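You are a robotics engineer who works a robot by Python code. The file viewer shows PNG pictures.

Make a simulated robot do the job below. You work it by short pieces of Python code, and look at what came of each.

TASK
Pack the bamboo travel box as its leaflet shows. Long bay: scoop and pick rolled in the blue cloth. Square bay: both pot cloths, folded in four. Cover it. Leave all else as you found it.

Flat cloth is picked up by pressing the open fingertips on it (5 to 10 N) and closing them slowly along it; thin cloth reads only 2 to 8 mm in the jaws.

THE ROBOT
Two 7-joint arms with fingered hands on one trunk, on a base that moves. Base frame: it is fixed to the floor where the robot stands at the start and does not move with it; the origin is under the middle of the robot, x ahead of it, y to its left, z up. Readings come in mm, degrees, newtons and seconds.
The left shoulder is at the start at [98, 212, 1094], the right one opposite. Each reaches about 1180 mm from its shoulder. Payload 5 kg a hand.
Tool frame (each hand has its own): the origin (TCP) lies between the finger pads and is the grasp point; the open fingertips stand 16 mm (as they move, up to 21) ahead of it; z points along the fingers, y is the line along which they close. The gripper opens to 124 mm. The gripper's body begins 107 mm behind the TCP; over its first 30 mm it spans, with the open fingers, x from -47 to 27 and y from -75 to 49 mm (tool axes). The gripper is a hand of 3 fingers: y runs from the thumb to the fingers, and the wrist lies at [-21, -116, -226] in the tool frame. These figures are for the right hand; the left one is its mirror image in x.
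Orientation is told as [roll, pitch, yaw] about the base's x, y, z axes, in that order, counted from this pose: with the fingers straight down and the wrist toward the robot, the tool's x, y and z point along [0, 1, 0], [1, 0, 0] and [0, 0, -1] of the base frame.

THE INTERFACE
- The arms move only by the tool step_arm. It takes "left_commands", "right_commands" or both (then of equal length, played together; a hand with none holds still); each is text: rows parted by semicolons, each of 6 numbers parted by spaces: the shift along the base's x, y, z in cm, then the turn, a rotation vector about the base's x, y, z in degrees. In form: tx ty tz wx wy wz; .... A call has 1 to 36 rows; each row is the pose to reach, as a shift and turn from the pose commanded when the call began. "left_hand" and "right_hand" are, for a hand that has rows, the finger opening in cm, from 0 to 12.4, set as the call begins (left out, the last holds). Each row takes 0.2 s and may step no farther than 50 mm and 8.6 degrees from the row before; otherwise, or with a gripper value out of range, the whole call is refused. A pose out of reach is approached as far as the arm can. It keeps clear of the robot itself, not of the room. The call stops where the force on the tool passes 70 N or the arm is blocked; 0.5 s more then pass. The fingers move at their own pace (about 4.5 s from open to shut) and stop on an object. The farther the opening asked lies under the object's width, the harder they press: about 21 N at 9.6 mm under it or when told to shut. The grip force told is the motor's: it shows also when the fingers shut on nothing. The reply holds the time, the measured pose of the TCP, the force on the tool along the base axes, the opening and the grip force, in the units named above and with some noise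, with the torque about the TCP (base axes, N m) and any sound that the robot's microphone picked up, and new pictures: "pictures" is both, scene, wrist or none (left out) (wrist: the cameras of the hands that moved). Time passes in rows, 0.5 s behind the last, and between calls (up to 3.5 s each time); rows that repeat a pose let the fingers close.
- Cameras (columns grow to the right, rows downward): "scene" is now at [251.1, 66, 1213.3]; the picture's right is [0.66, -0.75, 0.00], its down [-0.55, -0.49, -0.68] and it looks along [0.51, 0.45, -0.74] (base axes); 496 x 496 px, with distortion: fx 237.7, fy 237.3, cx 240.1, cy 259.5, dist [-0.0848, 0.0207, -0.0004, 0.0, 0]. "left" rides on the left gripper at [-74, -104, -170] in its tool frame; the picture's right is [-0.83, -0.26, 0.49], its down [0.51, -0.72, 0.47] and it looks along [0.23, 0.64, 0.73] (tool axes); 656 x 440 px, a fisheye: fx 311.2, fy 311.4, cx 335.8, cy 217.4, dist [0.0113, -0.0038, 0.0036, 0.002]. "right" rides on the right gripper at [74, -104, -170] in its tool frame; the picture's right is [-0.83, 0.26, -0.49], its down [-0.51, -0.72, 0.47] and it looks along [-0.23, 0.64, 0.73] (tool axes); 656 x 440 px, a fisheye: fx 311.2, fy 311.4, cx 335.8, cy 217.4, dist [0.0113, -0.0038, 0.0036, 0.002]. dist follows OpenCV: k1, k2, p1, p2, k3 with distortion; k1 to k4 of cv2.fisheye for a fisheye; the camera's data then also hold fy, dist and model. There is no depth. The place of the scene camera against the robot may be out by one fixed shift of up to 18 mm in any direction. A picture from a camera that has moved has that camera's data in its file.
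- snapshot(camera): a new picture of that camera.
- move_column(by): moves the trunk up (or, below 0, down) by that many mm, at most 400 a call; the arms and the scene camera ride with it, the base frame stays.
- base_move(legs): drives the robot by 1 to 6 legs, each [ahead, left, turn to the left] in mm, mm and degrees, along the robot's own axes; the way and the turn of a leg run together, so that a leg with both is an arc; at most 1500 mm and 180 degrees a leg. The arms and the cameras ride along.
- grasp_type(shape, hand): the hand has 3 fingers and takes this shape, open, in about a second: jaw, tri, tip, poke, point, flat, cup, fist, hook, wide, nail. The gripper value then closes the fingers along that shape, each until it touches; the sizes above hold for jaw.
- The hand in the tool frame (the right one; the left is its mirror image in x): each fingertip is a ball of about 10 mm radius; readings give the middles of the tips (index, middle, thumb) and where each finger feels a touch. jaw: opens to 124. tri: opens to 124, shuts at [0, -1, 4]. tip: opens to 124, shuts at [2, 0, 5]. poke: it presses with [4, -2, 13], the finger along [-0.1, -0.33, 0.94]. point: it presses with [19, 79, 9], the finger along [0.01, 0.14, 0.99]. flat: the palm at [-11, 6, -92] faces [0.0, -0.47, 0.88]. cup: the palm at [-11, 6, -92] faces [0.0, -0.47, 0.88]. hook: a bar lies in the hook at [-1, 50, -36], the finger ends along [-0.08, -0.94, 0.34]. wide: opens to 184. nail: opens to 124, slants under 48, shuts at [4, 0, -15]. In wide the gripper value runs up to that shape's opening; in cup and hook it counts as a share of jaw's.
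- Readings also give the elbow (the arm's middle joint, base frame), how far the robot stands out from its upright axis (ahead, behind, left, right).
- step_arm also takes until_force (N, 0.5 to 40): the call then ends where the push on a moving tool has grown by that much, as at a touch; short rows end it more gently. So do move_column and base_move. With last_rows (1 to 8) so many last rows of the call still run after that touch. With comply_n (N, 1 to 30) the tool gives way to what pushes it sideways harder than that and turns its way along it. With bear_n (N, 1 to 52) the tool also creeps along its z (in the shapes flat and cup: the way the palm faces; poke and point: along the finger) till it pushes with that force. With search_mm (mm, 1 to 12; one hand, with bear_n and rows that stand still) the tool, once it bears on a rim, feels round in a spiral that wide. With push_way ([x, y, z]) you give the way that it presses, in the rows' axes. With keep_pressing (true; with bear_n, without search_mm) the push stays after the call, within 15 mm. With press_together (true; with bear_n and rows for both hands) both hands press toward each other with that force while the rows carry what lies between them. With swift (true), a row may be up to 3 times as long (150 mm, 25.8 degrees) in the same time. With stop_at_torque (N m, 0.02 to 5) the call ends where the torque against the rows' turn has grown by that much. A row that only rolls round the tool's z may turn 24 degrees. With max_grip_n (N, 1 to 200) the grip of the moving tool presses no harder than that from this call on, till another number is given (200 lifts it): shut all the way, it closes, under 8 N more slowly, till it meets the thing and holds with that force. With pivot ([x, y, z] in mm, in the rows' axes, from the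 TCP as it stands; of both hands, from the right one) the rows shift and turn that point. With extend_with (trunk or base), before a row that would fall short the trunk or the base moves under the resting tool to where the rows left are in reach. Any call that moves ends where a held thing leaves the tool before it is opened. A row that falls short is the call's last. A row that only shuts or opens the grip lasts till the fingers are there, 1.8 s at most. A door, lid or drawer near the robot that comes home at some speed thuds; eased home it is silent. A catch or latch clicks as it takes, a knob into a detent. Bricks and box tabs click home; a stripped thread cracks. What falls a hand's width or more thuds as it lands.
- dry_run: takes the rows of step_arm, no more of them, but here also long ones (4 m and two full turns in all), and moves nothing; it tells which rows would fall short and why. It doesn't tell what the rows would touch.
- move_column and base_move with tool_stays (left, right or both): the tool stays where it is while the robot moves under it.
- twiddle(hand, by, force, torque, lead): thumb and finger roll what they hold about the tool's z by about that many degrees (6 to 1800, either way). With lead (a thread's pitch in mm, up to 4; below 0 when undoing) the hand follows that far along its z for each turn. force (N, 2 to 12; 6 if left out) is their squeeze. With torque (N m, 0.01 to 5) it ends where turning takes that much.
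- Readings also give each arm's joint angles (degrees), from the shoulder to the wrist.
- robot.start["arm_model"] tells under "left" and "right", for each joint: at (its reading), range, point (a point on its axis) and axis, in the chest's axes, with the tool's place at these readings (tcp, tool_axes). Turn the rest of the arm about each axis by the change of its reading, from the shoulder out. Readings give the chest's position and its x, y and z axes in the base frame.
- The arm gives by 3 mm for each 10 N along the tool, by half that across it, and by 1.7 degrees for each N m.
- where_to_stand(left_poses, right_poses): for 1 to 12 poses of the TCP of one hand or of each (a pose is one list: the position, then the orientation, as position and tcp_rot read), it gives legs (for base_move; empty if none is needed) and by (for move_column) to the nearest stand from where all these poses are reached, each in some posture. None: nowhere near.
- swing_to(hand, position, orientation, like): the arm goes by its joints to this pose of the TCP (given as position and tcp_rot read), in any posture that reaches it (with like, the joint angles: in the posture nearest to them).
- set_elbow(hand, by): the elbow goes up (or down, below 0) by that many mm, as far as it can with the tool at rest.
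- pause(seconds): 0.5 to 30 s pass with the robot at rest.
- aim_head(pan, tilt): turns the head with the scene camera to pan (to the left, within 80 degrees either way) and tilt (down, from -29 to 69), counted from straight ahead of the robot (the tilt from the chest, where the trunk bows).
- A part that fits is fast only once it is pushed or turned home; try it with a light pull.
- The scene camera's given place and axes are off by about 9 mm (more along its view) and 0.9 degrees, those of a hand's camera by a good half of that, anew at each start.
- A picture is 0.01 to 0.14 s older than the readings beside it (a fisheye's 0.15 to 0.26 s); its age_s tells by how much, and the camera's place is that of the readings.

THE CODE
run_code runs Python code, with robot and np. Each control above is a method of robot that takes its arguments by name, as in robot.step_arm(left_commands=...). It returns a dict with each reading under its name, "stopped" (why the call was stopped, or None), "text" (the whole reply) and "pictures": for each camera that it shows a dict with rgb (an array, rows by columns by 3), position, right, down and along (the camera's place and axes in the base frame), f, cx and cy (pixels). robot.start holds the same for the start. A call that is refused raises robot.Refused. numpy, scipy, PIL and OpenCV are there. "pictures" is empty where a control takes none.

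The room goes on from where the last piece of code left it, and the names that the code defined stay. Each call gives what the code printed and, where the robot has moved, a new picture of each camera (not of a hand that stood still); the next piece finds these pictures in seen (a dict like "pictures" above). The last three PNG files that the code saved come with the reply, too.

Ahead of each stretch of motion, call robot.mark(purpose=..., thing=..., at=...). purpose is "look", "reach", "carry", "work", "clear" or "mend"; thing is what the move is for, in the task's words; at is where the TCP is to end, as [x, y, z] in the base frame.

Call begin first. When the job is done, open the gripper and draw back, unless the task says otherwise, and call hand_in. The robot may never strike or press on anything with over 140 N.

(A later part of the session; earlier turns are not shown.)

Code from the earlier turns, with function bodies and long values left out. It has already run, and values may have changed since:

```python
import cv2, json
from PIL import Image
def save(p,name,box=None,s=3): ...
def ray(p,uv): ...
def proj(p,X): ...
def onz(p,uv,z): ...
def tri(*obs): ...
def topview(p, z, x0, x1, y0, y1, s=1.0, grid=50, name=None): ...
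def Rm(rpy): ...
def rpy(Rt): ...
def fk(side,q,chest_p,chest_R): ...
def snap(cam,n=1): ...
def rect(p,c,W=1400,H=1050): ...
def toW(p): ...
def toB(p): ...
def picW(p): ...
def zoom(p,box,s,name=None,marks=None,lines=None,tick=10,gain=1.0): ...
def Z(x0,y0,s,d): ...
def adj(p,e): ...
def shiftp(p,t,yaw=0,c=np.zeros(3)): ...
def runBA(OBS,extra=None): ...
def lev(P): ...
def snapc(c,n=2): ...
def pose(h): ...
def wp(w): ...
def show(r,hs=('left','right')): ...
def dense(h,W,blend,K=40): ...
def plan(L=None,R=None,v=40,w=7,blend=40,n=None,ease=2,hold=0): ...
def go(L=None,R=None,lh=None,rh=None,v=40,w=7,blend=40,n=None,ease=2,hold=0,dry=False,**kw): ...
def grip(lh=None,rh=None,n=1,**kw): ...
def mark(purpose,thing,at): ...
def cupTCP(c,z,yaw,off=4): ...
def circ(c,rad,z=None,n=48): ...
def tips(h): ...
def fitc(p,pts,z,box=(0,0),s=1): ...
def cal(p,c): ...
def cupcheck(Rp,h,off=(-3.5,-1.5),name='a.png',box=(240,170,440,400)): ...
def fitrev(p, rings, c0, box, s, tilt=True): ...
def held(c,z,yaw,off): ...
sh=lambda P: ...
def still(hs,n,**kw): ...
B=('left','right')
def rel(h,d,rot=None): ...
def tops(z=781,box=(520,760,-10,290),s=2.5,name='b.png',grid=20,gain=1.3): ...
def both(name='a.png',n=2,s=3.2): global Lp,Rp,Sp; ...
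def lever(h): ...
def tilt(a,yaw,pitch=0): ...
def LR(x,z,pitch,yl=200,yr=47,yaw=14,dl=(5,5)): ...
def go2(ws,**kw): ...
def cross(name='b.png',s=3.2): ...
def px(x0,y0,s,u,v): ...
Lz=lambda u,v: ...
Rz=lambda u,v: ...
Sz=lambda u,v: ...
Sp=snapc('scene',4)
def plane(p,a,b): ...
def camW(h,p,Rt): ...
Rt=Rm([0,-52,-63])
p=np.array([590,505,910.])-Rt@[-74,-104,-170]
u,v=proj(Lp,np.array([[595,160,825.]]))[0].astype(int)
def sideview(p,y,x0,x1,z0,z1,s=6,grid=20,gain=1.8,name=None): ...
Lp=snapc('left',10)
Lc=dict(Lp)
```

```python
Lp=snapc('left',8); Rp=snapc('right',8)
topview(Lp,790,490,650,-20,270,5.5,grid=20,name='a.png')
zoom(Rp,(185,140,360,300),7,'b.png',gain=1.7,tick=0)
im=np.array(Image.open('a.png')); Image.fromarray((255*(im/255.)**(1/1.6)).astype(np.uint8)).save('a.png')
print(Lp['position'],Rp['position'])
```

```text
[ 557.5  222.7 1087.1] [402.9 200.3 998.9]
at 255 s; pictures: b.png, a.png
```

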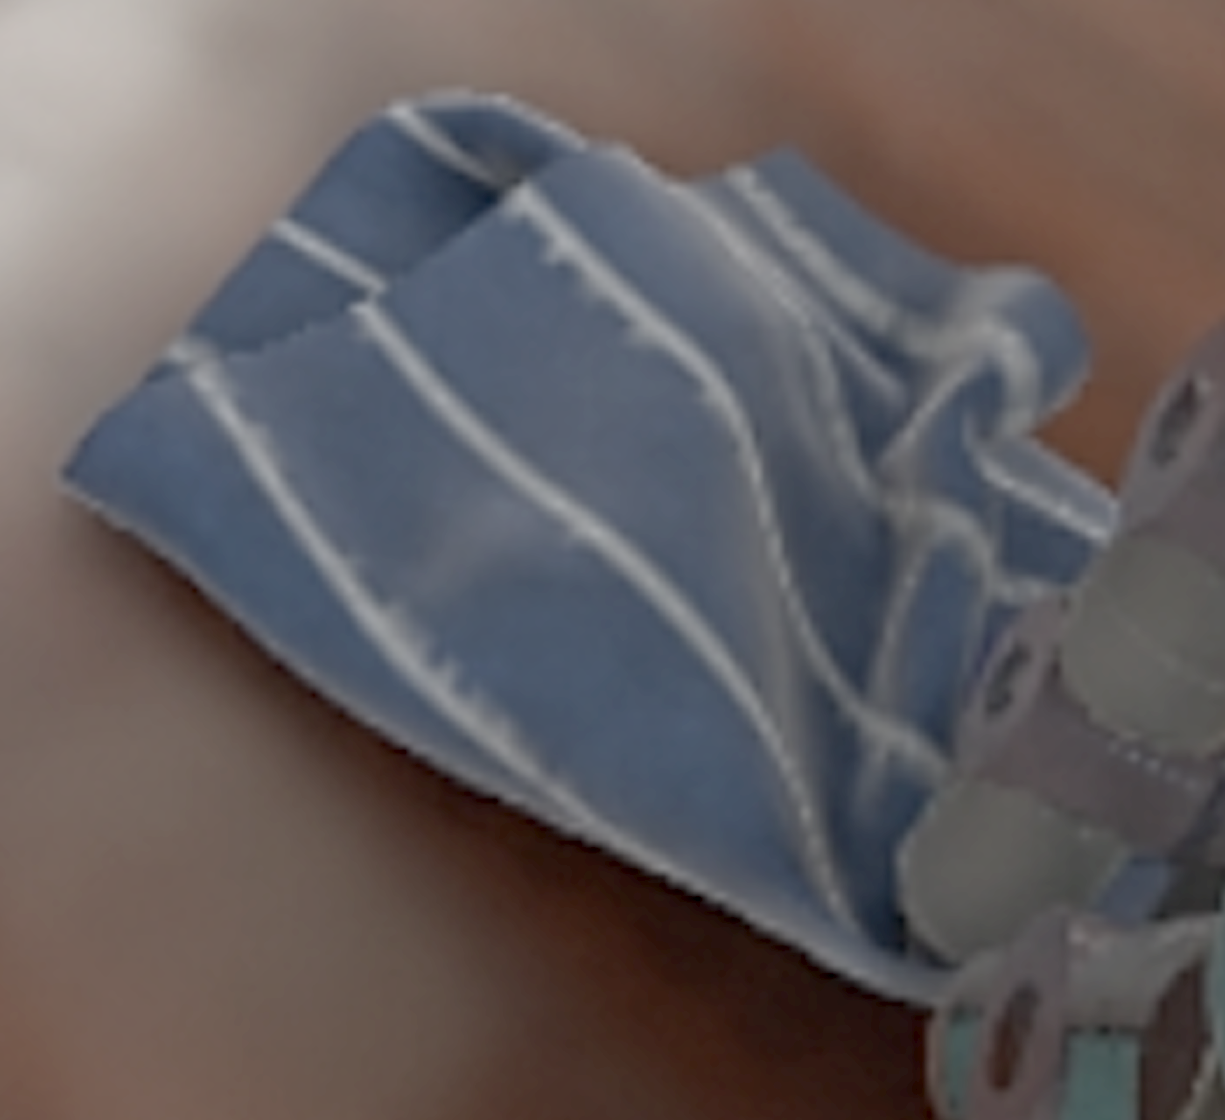

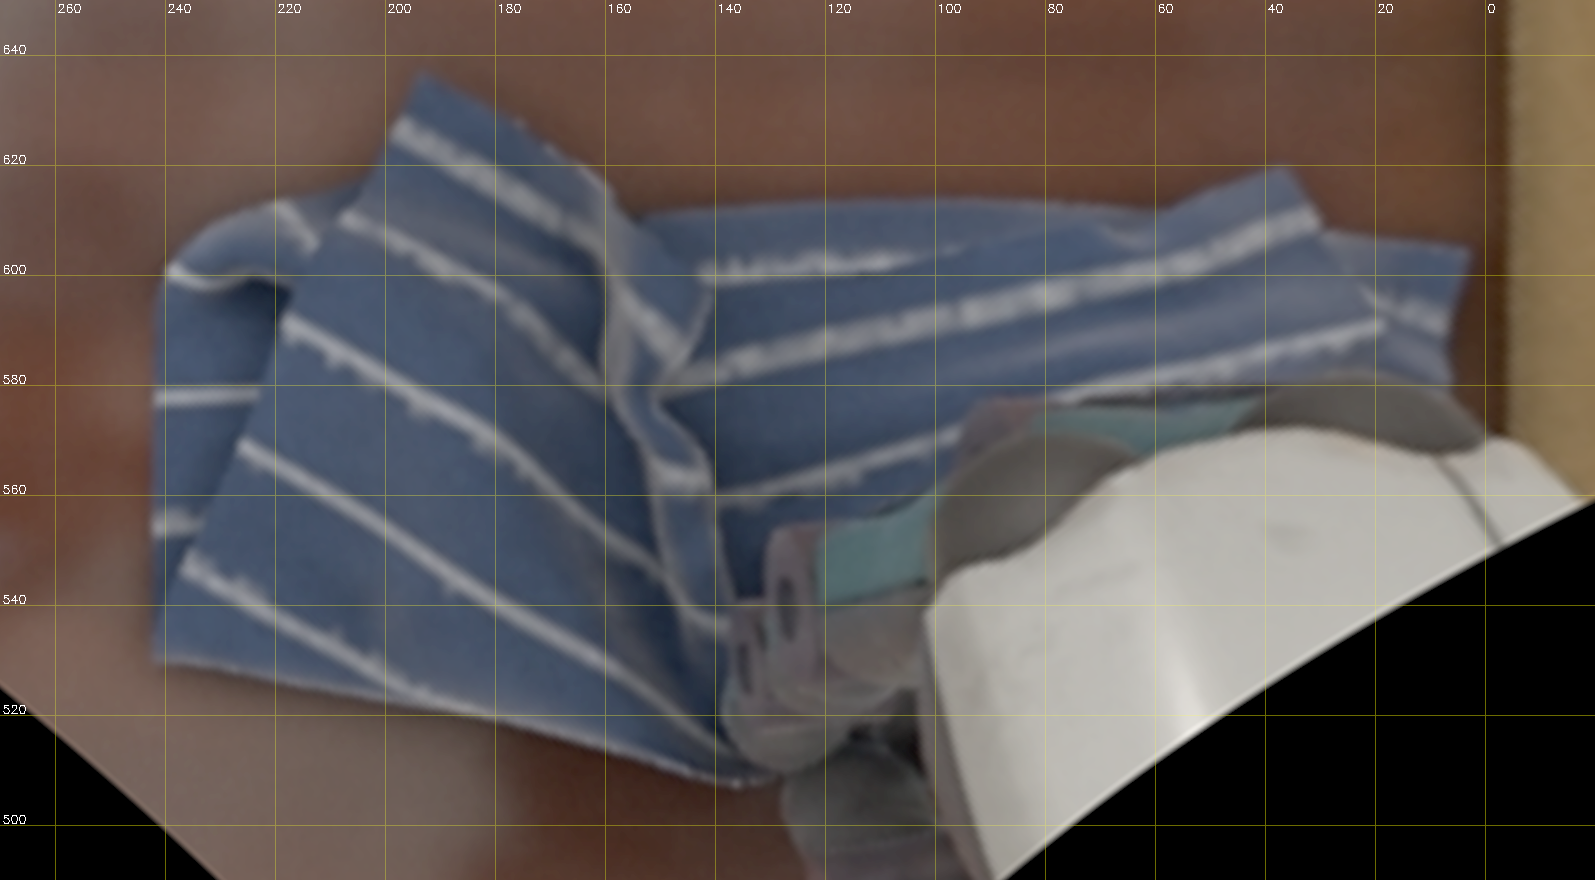

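```python
mark('mend','the blue roll',[466,134,808])
r=go(L=[[640,262,895,0,0,-14]],R=[[466,134,808,0,-0.4,2]],v=14,ease=1.5)
r=grip(rh=30,n=1)
both(); tops(785,(420,680,-20,290),2.7)
Image.fromarray(zoom(Rp,(150,130,450,380),4,gain=1.6,tick=0)).save('a.png')
```

```text
L p [640.3 262.1 894.4] rpy [  0.2   0.1 -14. ] F [ 0.3  0.1 -0.1] T [-3.  4. -2.] w 48.1 g 0.0 elb [218. 596. 999.]
R p [466.4 133.3 807.6] rpy [-0.2 -0.5  1.9] F [ 0.1 -0.   0. ] T [ 2. -1.  2.] w 0.0 g 14.2 elb [ 496. -309. 1043.]
t 256.6 stopped: None ["left joints allow a turn about the tool's z of: [210.0, -120.0]", "right joints allow a turn about the tool's z of: [60.0, -100.0]"]
R p [466.1 133.5 807.7] rpy [-0.3 -0.4  1.9] F [-0.  -0.1  0.1] T [2. 1. 2.] w 29.2 g 0.0 elb [ 496. -309. 1043.]
t 257.7 stopped: None ["right joints allow a turn about the tool's z of: [60.0, -100.0]"]
at 258 s; pictures: scene, right, left, b.png, a.png
```

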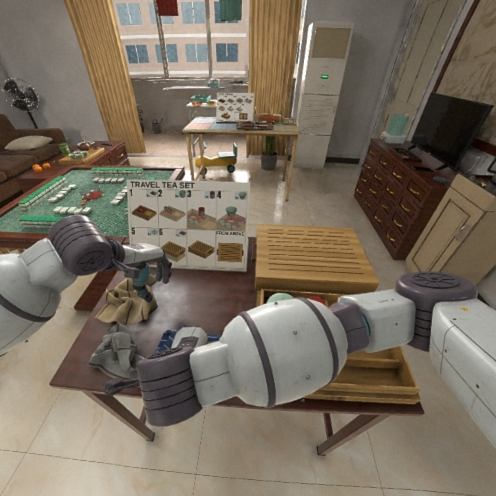

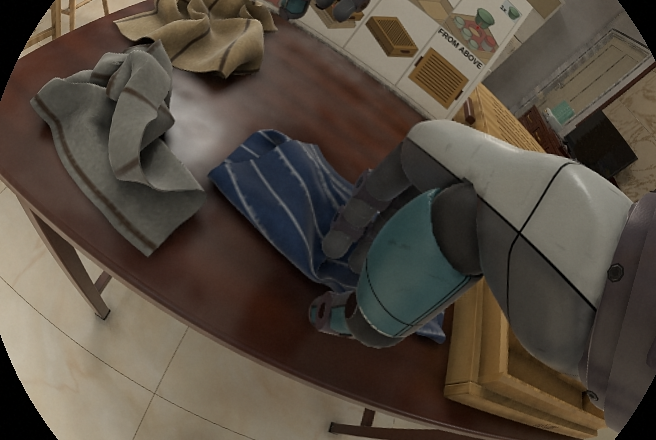

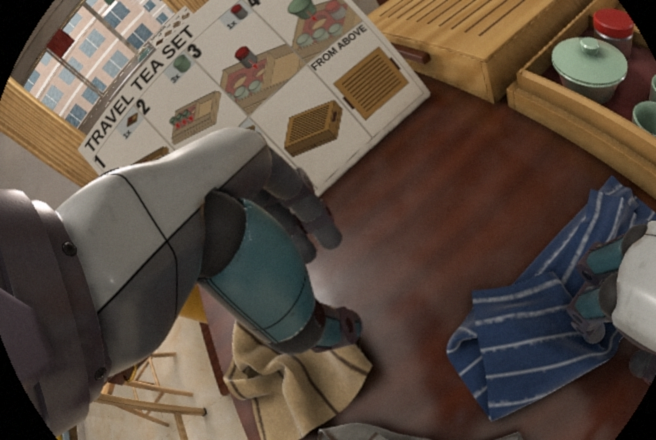

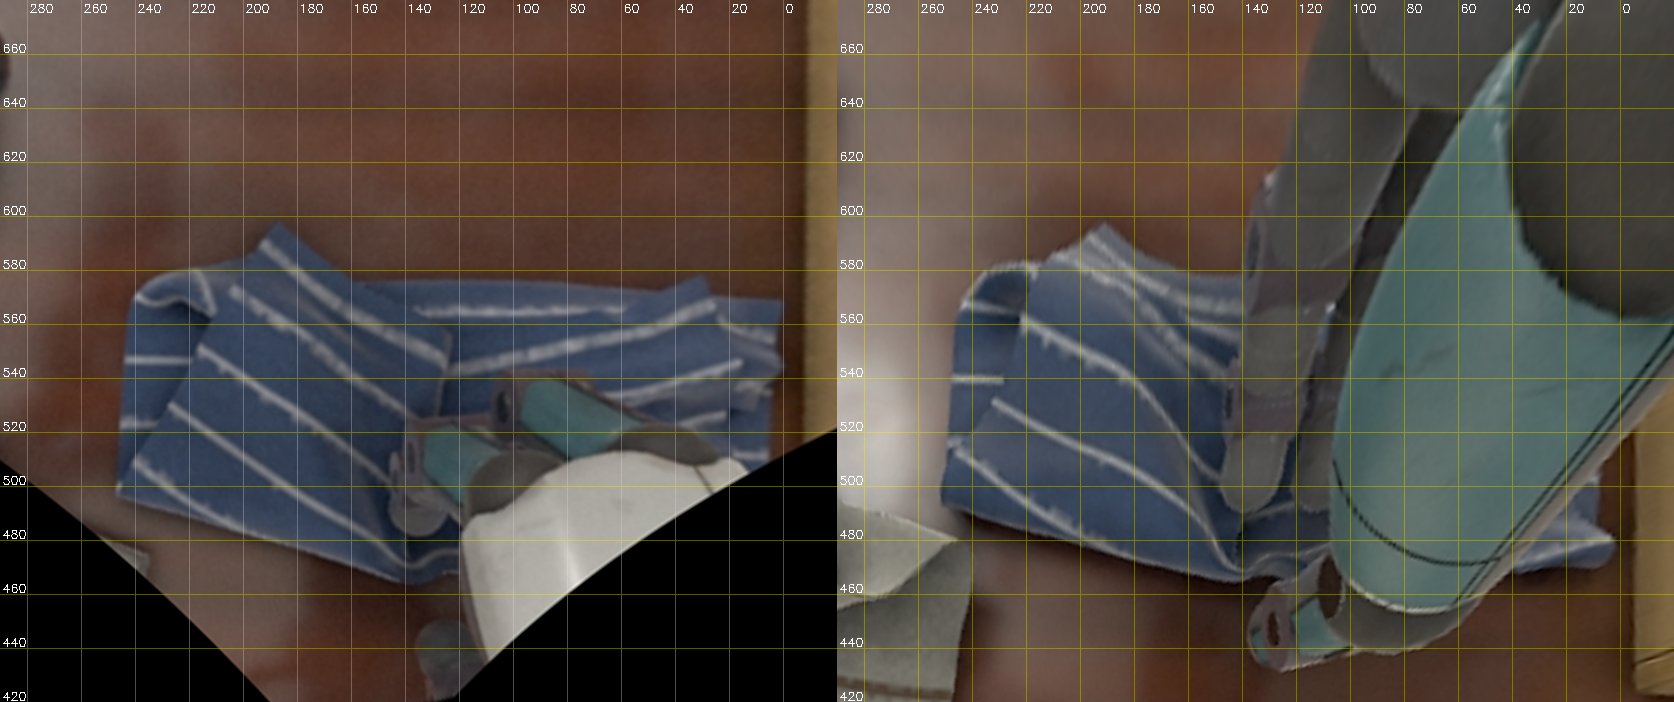

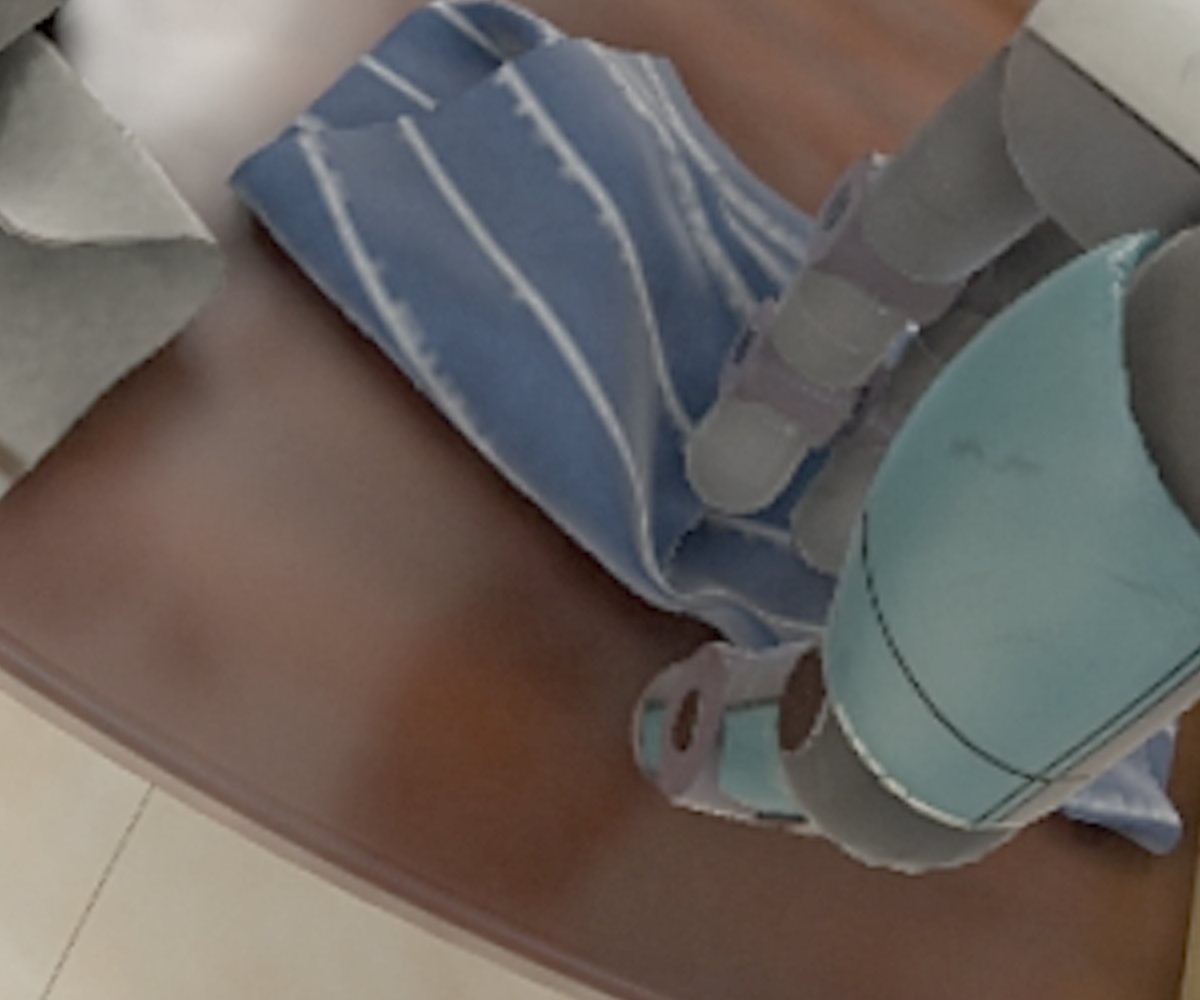

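```python
def at(P,Rt,loc): return (np.array(P,float)-Rt@np.array(loc,float),Rt)
FL,FR=(3.5,26,5.2),(-3.5,26,5.2)
RL,RR=Rm([0,24,-14]),Rm([0,24,14])
mark('mend','the blue roll',at([562,45,832],RR,FR)[0])
r=go(L=[[610,245,880,0,12,-14],at([585,200,836],RL,FL)],R=[[480,120,850,0,8,6],at([562,45,832],RR,FR)],v=22,ease=1.5,lh=30)
both(); tops(790,(440,640,-20,290),2.7)
Image.fromarray(zoom(Sp,(150,290,280,380),10,gain=1.6)).save('a.png')
```

```text
L p [563.6 201.8 850.9] rpy [ -0.3  23.9 -14.1] F [ 0.4  0.2 -1.2] T [-8.  7.  3.] w 31.5 g 0.2 elb [278. 546. 969.]
R p [539.8  43.2 847.4] rpy [ 0.1 24.  13.9] F [-0.2  0.8  0.4] T [-11.  -8.   1.] w 29.4 g 0.1 elb [ 481. -421. 1107.]
t 259.9 stopped: None ["left joints allow a turn about the tool's z of: [210.0, -70.0]", "right joints allow a turn about the tool's z of: [30.0, -230.0]"]
at 260 s; pictures: scene, right, left, b.png, a.png
```

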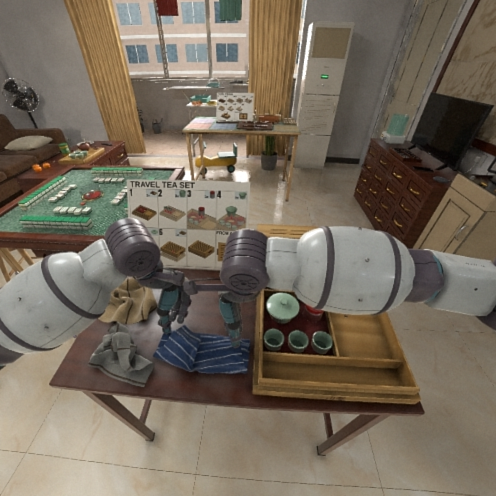

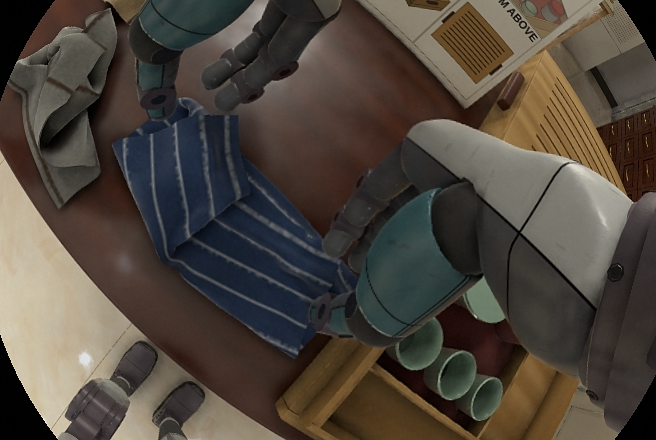

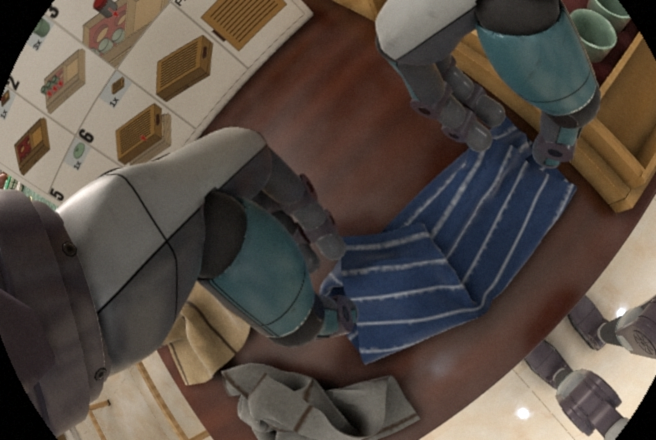

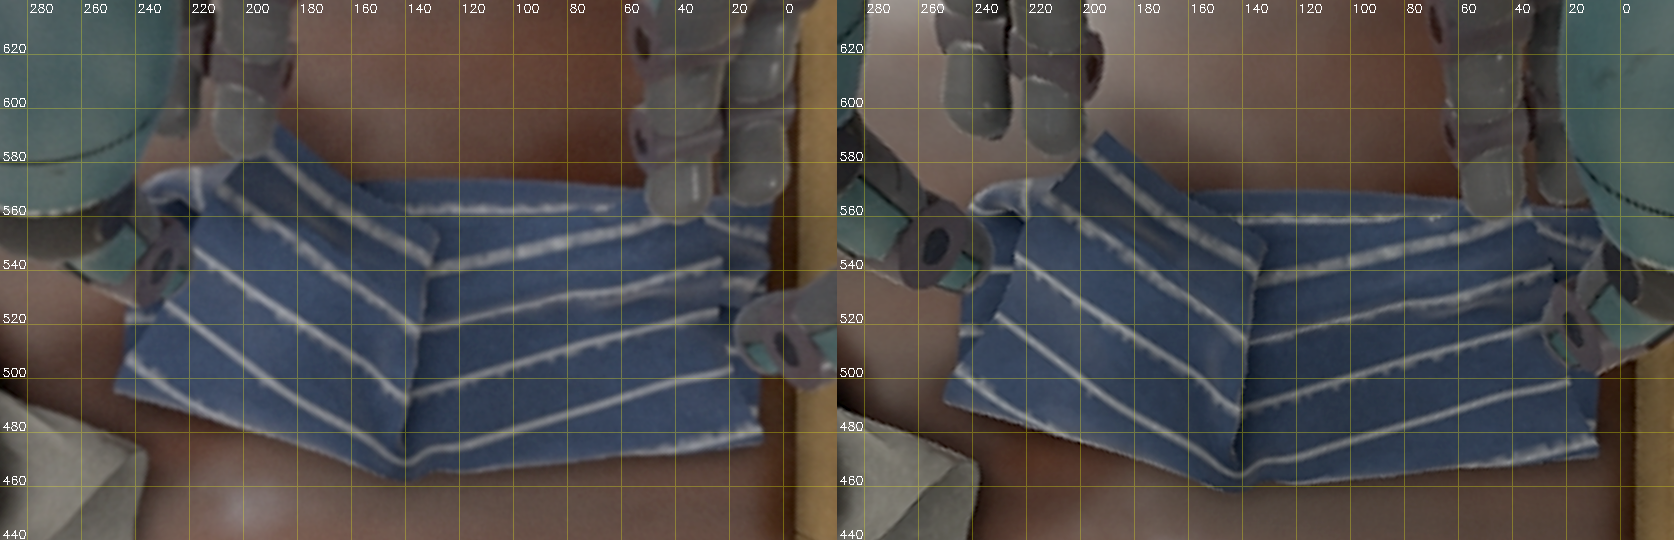

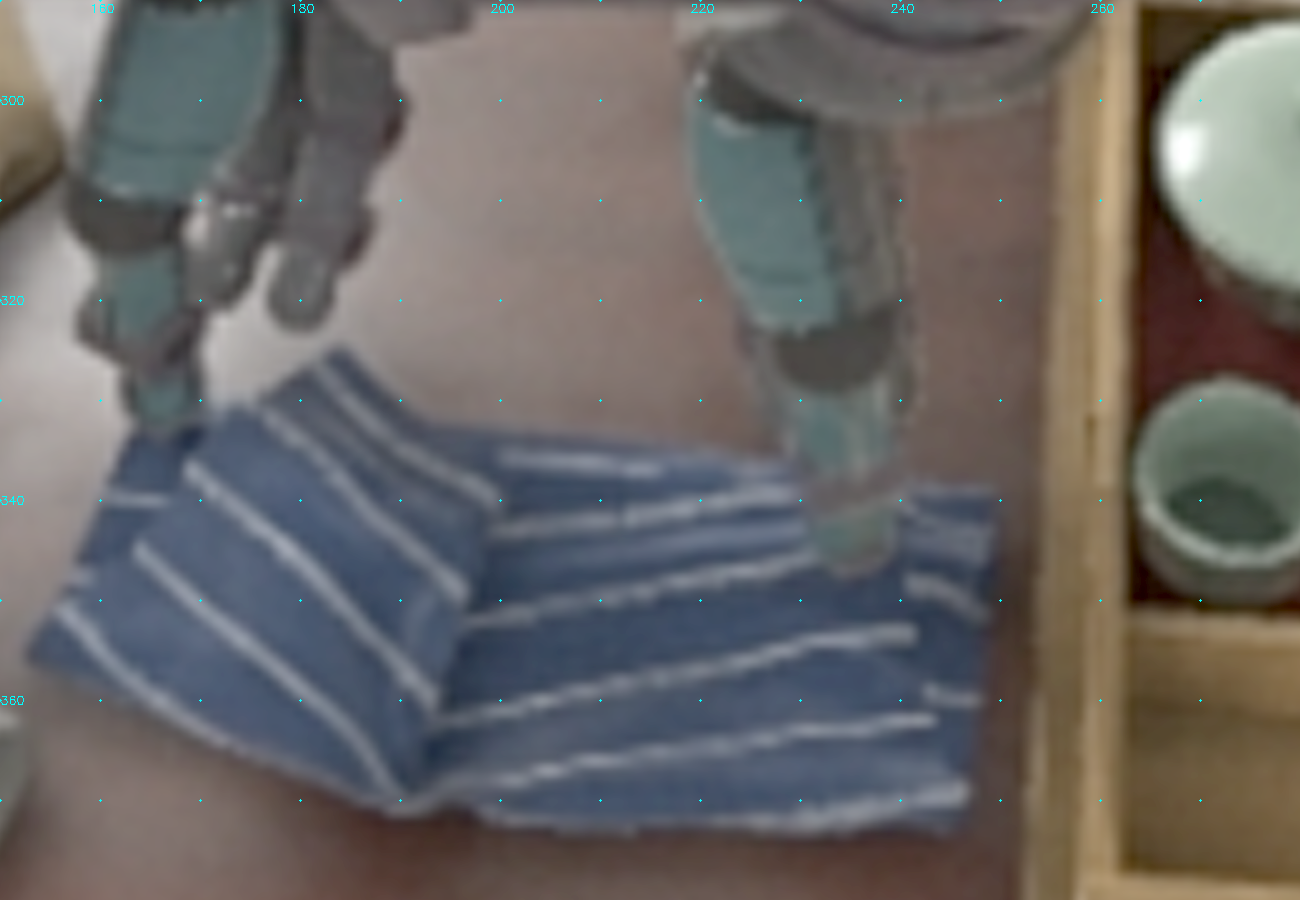

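```python
Sp=snapc('scene',10); Rp=snapc('right',4); Lp=snapc('left',4)
from scipy.ndimage import map_coordinates, gaussian_filter1d
from scipy.signal import find_peaks
def prof(p,y,z=785,x0=450,x1=600):
    xs=np.arange(x0,x1,0.25); acc=0
    for dy in (-3,0,3):
        uv=proj(p,np.stack([xs,np.full_like(xs,y+dy),np.full_like(xs,z)],-1))
        im=p['rgb'].astype(float); acc=acc+map_coordinates(im[...,1],[uv[:,1],uv[:,0]],order=3)/3
    acc=gaussian_filter1d(acc,4); pk,_=find_peaks(acc,prominence=10); return xs[pk]
print(Sp['position'],Rp['position'],Lp['position'])
for y in (60,80,100,120,160,180,200):
    print(y,'S',prof(Sp,y),'R',prof(Rp,y),'L',prof(Lp,y))
```

```text
[ 240.6    7.8 1371.8] [ 493.4  105.4 1047.7] [ 516.9  137.9 1052.2]
60 S [475.5 496.  518.5 543.2 553.2 564.  591.5] R [467.2 488.2 512.  530.5 553.2] L [471.8 491.8 515.8 532.8 555. ]
80 S [491.  512.  537.8 549.8 560.  573.5] R [465.  482.2 506.2 527.8 549.  561.5] L [469.2 485.8 510.2 530.8 551.  564. ]
100 S [487.  506.  531.8 554.2 568.8] R [463.  476.5 500.5 522.8 544.2 560. ] L [467.2 479.8 504.5 526.  546.8 563. ]
120 S [471.8 480.5 499.5 526.  550.2 569.2] R [460.8 470.5 494.2 518.  540.  560. ] L [474.  498.5 521.2 542.5 563.5]
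160 S [488.  513.2 542.  566.5] R [474.5 502.8 530.  555.8] L [468.2 480.  507.8 535.  560.5]
180 S [481.  501.  529.5 557.2 578.8] R [470.8 485.2 515.2 544.5 568.8] L [475.8 491.  520.5 548.8 576. ]
200 S [486.5 513.  542.5 571.8] R [477.2 499.2 527.2 557.  584.8] L [482.  505.2 533.5 563.8]
at 260 s; pictures: none, as the robot has not moved
```

```python
mark('mend','the blue roll',at([600,40,793],RR,FR)[0])
r=go(L=[at([581,187,805],RL,FL)],R=[at([555,48,807],RR,FR)],n=6,ease=1.5)
r=still(B,4,bear_n=3,push_way=[0,0,-1])
print(tips('left'),tips('right'))
both(); tops(790,(440,640,-20,290),2.7)
```

```text
L p [559.1 188.7 820.1] rpy [  0.2  24.1 -14. ] F [ 0.5  0.3 -1. ] T [-11.   7.   4.] w 31.5 g 0.0 elb [273. 536. 955.]
R p [533.7  45.8 822. ] rpy [ 0.1 23.9 13.9] F [0.1 0.7 0.4] T [-13.  -1.   2.] w 29.4 g 0.0 elb [ 476. -419. 1091.]
t 261.3 stopped: None ["left joints allow a turn about the tool's z of: [210.0, -20.0]", "right joints allow a turn about the tool's z of: [20.0, -230.0]"]
L p [558.9 189.  815.4] rpy [  0.2  24.1 -14. ] F [ 0.6  0.2 -0.9] T [-8.  8.  3.] w 31.5 g 0.0 elb [272. 537. 954.]
R p [533.4  46.2 818.3] rpy [ 0.1 24.  13.9] F [-0.   0.8  0.3] T [-13.  -3.   2.] w 29.4 g 0.1 elb [ 476. -418. 1089.]
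t 262.5 stopped: None ["left joints allow a turn about the tool's z of: [210.0, -20.0]", "right joints allow a turn about the tool's z of: [20.0, -230.0]"]
[[576.9 176.  801.6]
 [582.6 199.3 801.3]
 [533.7 194.8 824.1]] [[551.1  59.6 803.4]
 [557.4  35.7 803.8]
 [509.1  40.  825.4]]
at 262 s; pictures: scene, right, left, a.png, b.png
```

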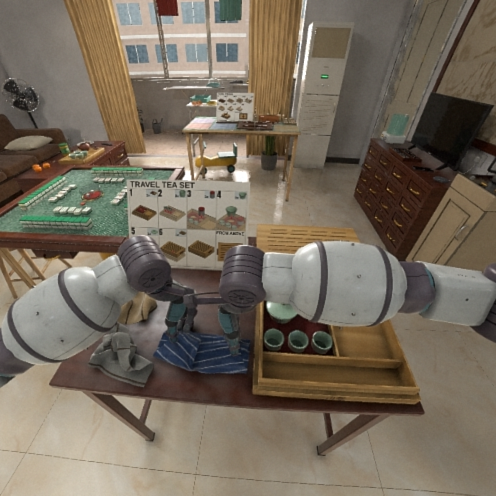

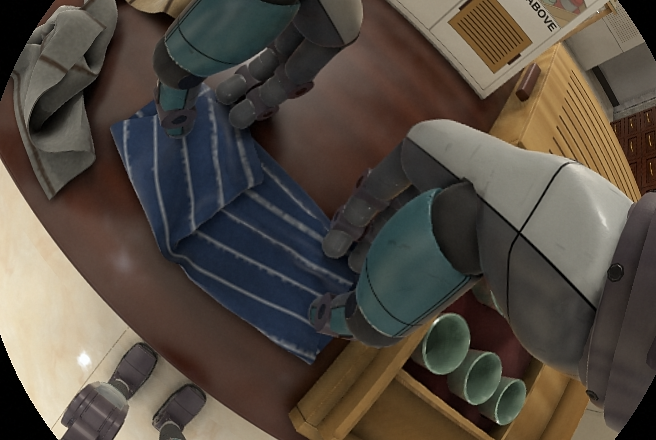

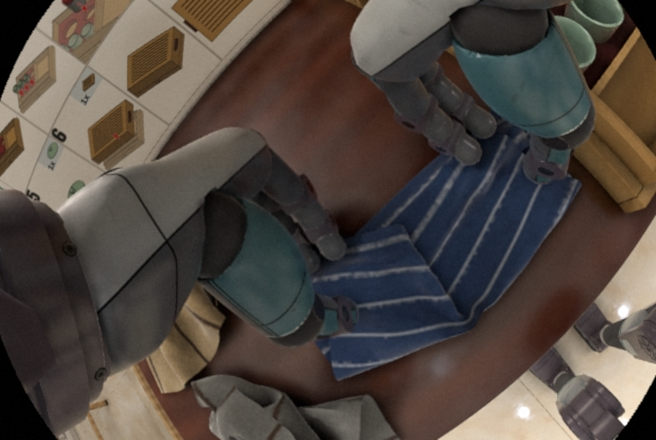

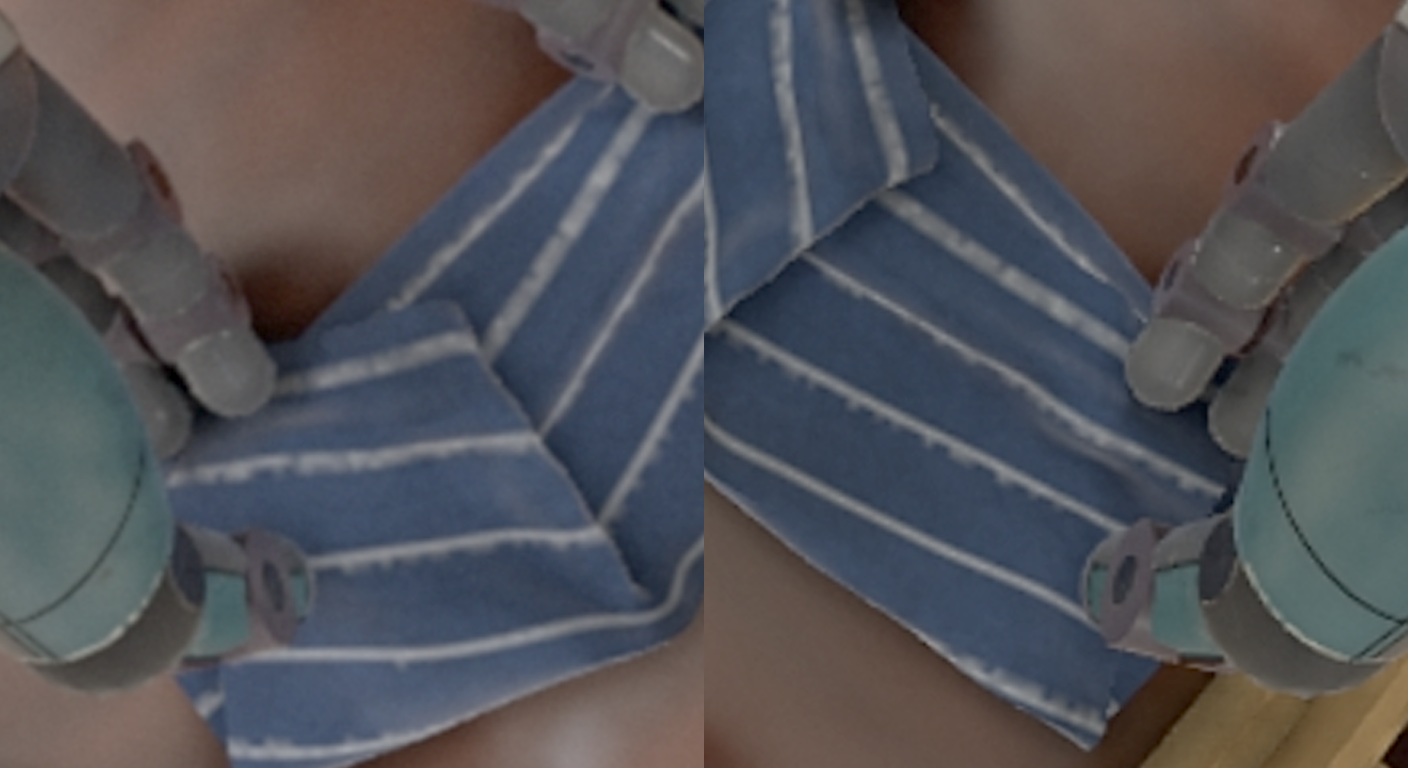

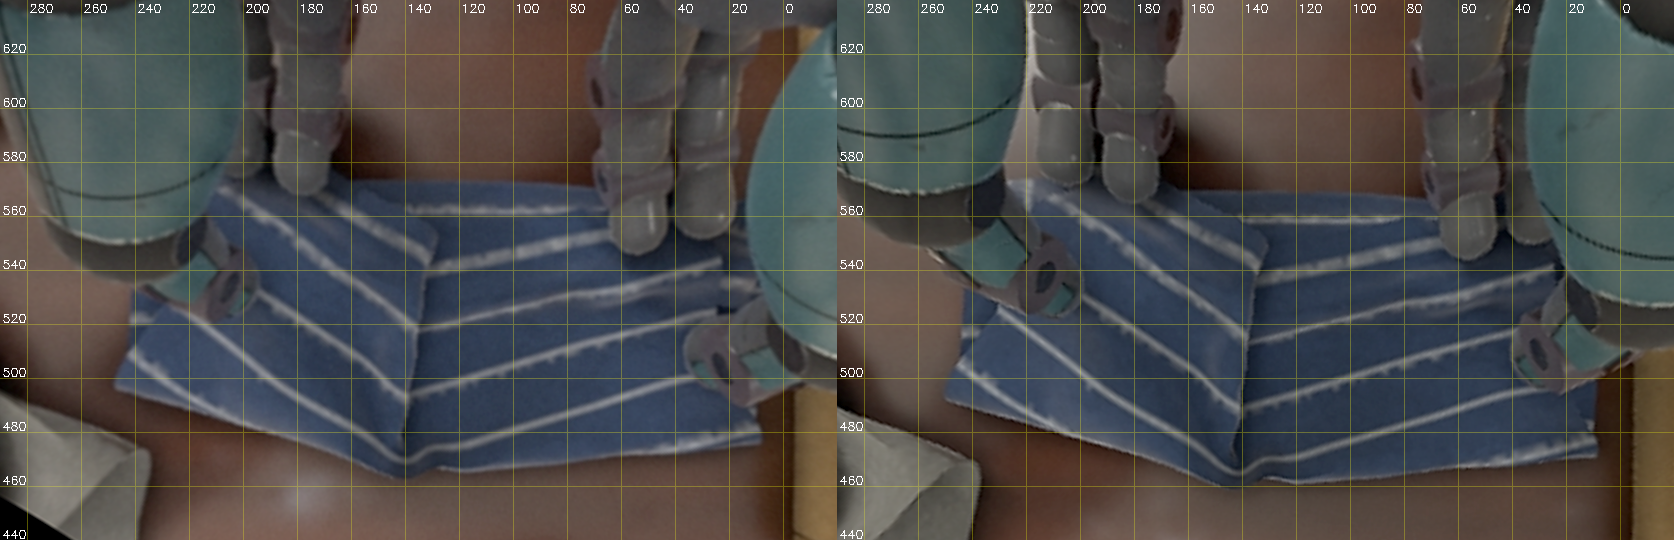

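```python
r=go(L=[rel('left',[0,0,-1.5])],R=[rel('right',[0,0,-3])],n=2,ease=0.5,hold=3,bear_n=3,push_way=[0,0,-1])
print(tips('left'),tips('right'))
```

```text
L p [559.4 188.5 809.2] rpy [  0.1  23.9 -14. ] F [1.4 0.2 3. ] T [-13.  -2.   5.] w 30.1 g 0.0 elb [269. 536. 952.]
R p [533.9  46.6 815.8] rpy [ 0.2 23.7 13.9] F [0.6 1.  5.3] T [ -7. -13.   2.] w 28.3 g 0.1 elb [ 475. -418. 1087.]
t 264.0 stopped: None ["left joints allow a turn about the tool's z of: [210.0, -50.0]", "right joints allow a turn about the tool's z of: [20.0, -230.0]"]
[[575.8 176.8 795.5]
 [583.7 198.3 794.5]
 [534.2 194.3 817.8]] [[550.9  58.6 802. ]
 [557.1  37.6 800.7]
 [509.6  40.4 822.8]]
at 264 s; pictures: scene, left
```

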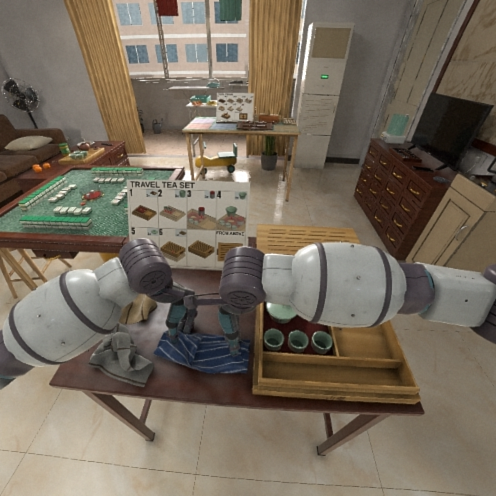

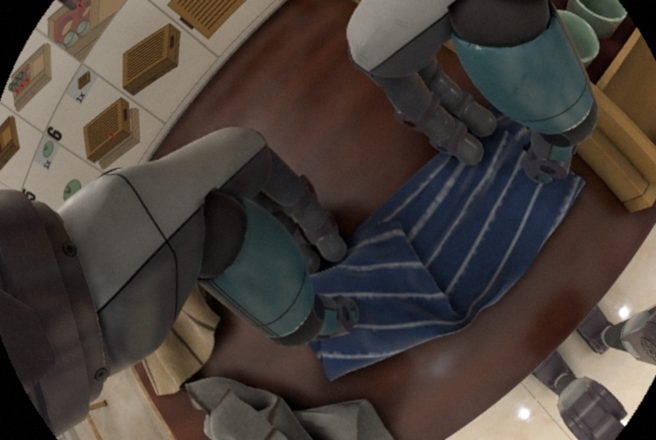

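```python
r=go(L=[rel('left',[12,9,0]),rel('left',[22,17,0]),rel('left',[32,24,0])],R=[rel('right',[10,-1,0.5]),rel('right',[22,-2,-3]),rel('right',[32,-3,-8])],n=10,blend=4,ease=1,bear_n=2,push_way=[0,0,-1])
print(tips('left'),tips('right'))
both(); tops(790,(440,640,-20,290),2.7)
```

```text
L p [590.6 212.4 809.7] rpy [  0.   24.  -14.1] F [-0.2 -0.2  1.7] T [-12.   5.   1.] w 31.2 g 0.0 elb [276. 539. 960.]
R p [565.6  43.4 807.7] rpy [ 0.1 24.  13.9] F [-0.   0.9  0.5] T [-17.  -2.   1.] w 30.3 g 0.0 elb [ 475. -416. 1087.]
t 266.7 stopped: None ["left joints allow a turn about the tool's z of: [210.0, -130.0]", "right joints allow a turn about the tool's z of: [40.0, -220.0]"]
[[609.4 199.3 795.5]
 [614.9 222.2 794.9]
 [565.5 218.2 818.3]] [[583.8  56.  793.1]
 [588.8  34.4 792.5]
 [541.3  37.2 814.8]]
at 267 s; pictures: scene, right, left, a.png, b.png
```

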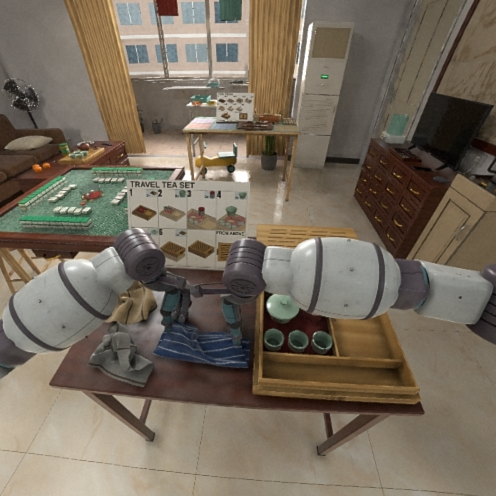

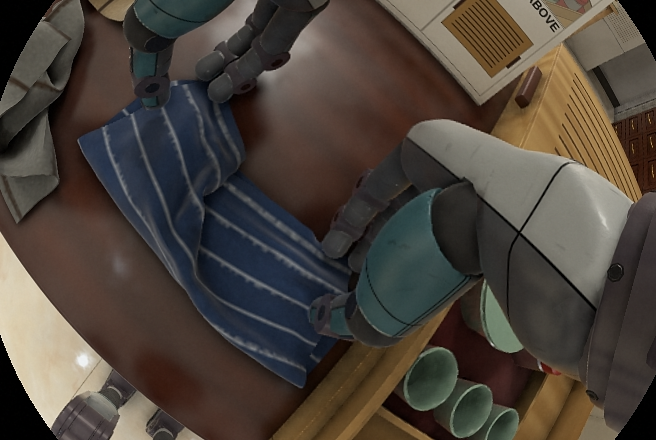

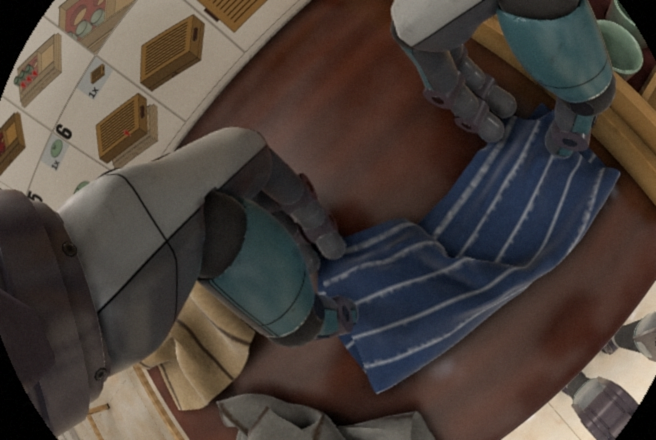

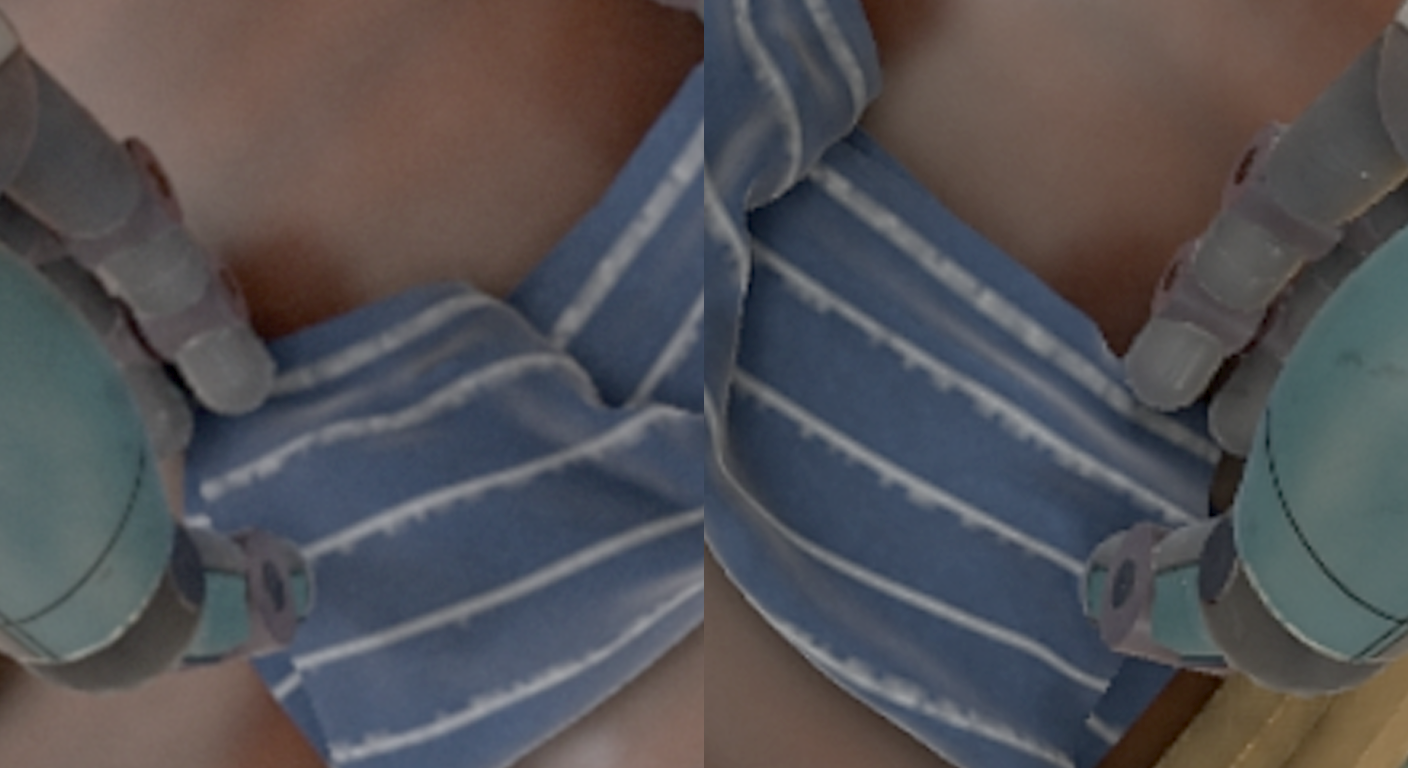

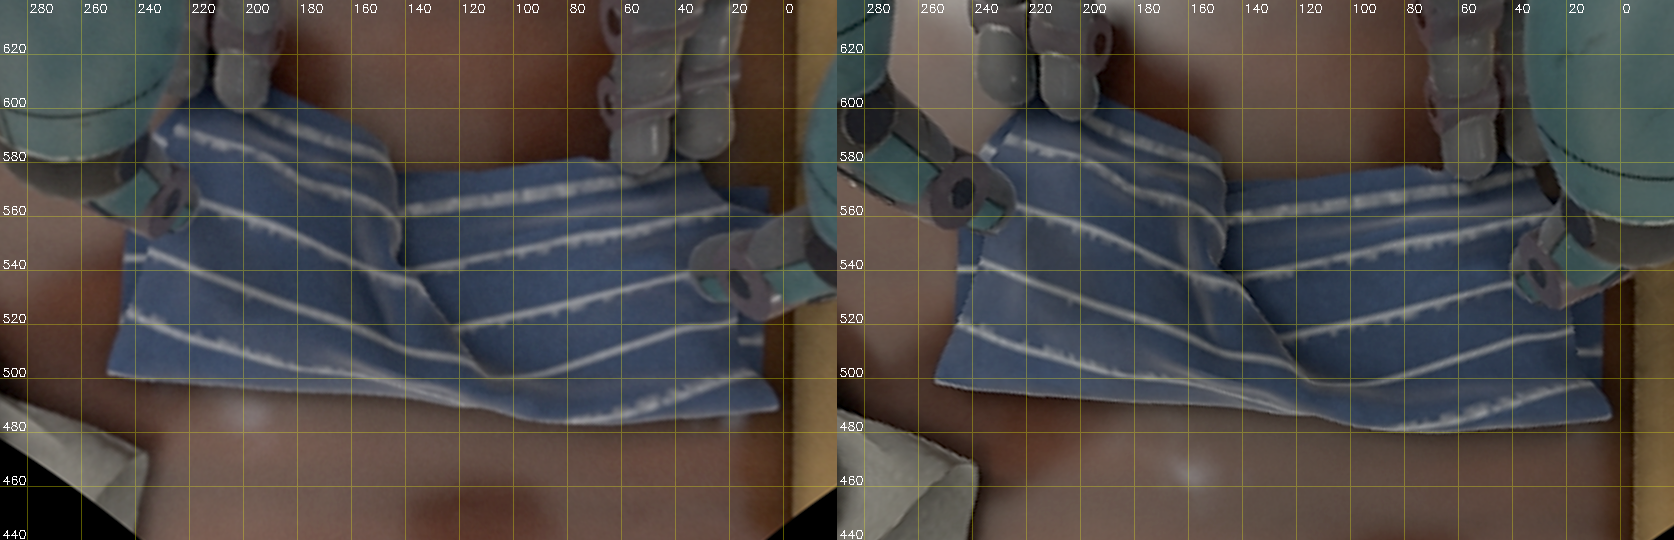

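```python
r=go(R=[rel('right',[-2,2,5]),rel('right',[-8,5,3]),rel('right',[-8,5,-1])],n=4,blend=3,ease=0.5)
r=still(['right'],3,bear_n=4,push_way=[0,0,-1])
print(tips('right'))
r=go(L=[rel('left',[30,12,0])],R=[rel('right',[30,-3,-2])],n=7,ease=1,bear_n=4,push_way=[0,0,-1])
print(tips('left'),tips('right'))
both(); tops(790,(470,670,-20,290),2.7)
```

```text
R p [557.7  48.3 806.7] rpy [ 0.1 23.9 13.9] F [-0.3  1.1  0.3] T [-18.  -7.   0.] w 30.3 g 0.0 elb [ 476. -413. 1083.]
t 268.0 stopped: None ["right joints allow a turn about the tool's z of: [30.0, -220.0]"]
R p [557.9  48.1 804.3] rpy [ 0.1 23.8 13.9] F [0.4 1.3 3.8] T [-12. -14.  -1.] w 29.5 g 0.2 elb [ 475. -413. 1082.]
t 269.2 stopped: None ["right joints allow a turn about the tool's z of: [30.0, -220.0]"]
[[575.8  60.7 789.7]
 [581.1  39.1 789.2]
 [533.6  41.9 811.3]]
L p [620.2 225.1 808.8] rpy [ -0.  24. -14.] F [-0.8  0.2  4.3] T [-12.   5.   1.] w 30.8 g 0.1 elb [288. 534. 963.]
R p [587.1  45.  803.8] rpy [ 0.2 23.8 13.9] F [-1.5  0.5  4.9] T [ -5. -15.   1.] w 29.1 g 0.0 elb [ 478. -410. 1084.]
t 271.1 stopped: None ["left joints allow a turn about the tool's z of: [200.0, -140.0]", "right joints allow a turn about the tool's z of: [40.0, -220.0]"]
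[[637.4 210.8 794.9]
 [644.6 234.9 794. ]
 [595.1 230.9 817.4]] [[604.9  57.6 789.2]
 [610.3  36.  788.7]
 [562.8  38.8 810.8]]
at 271 s; pictures: scene, right, left, a.png, b.png
```

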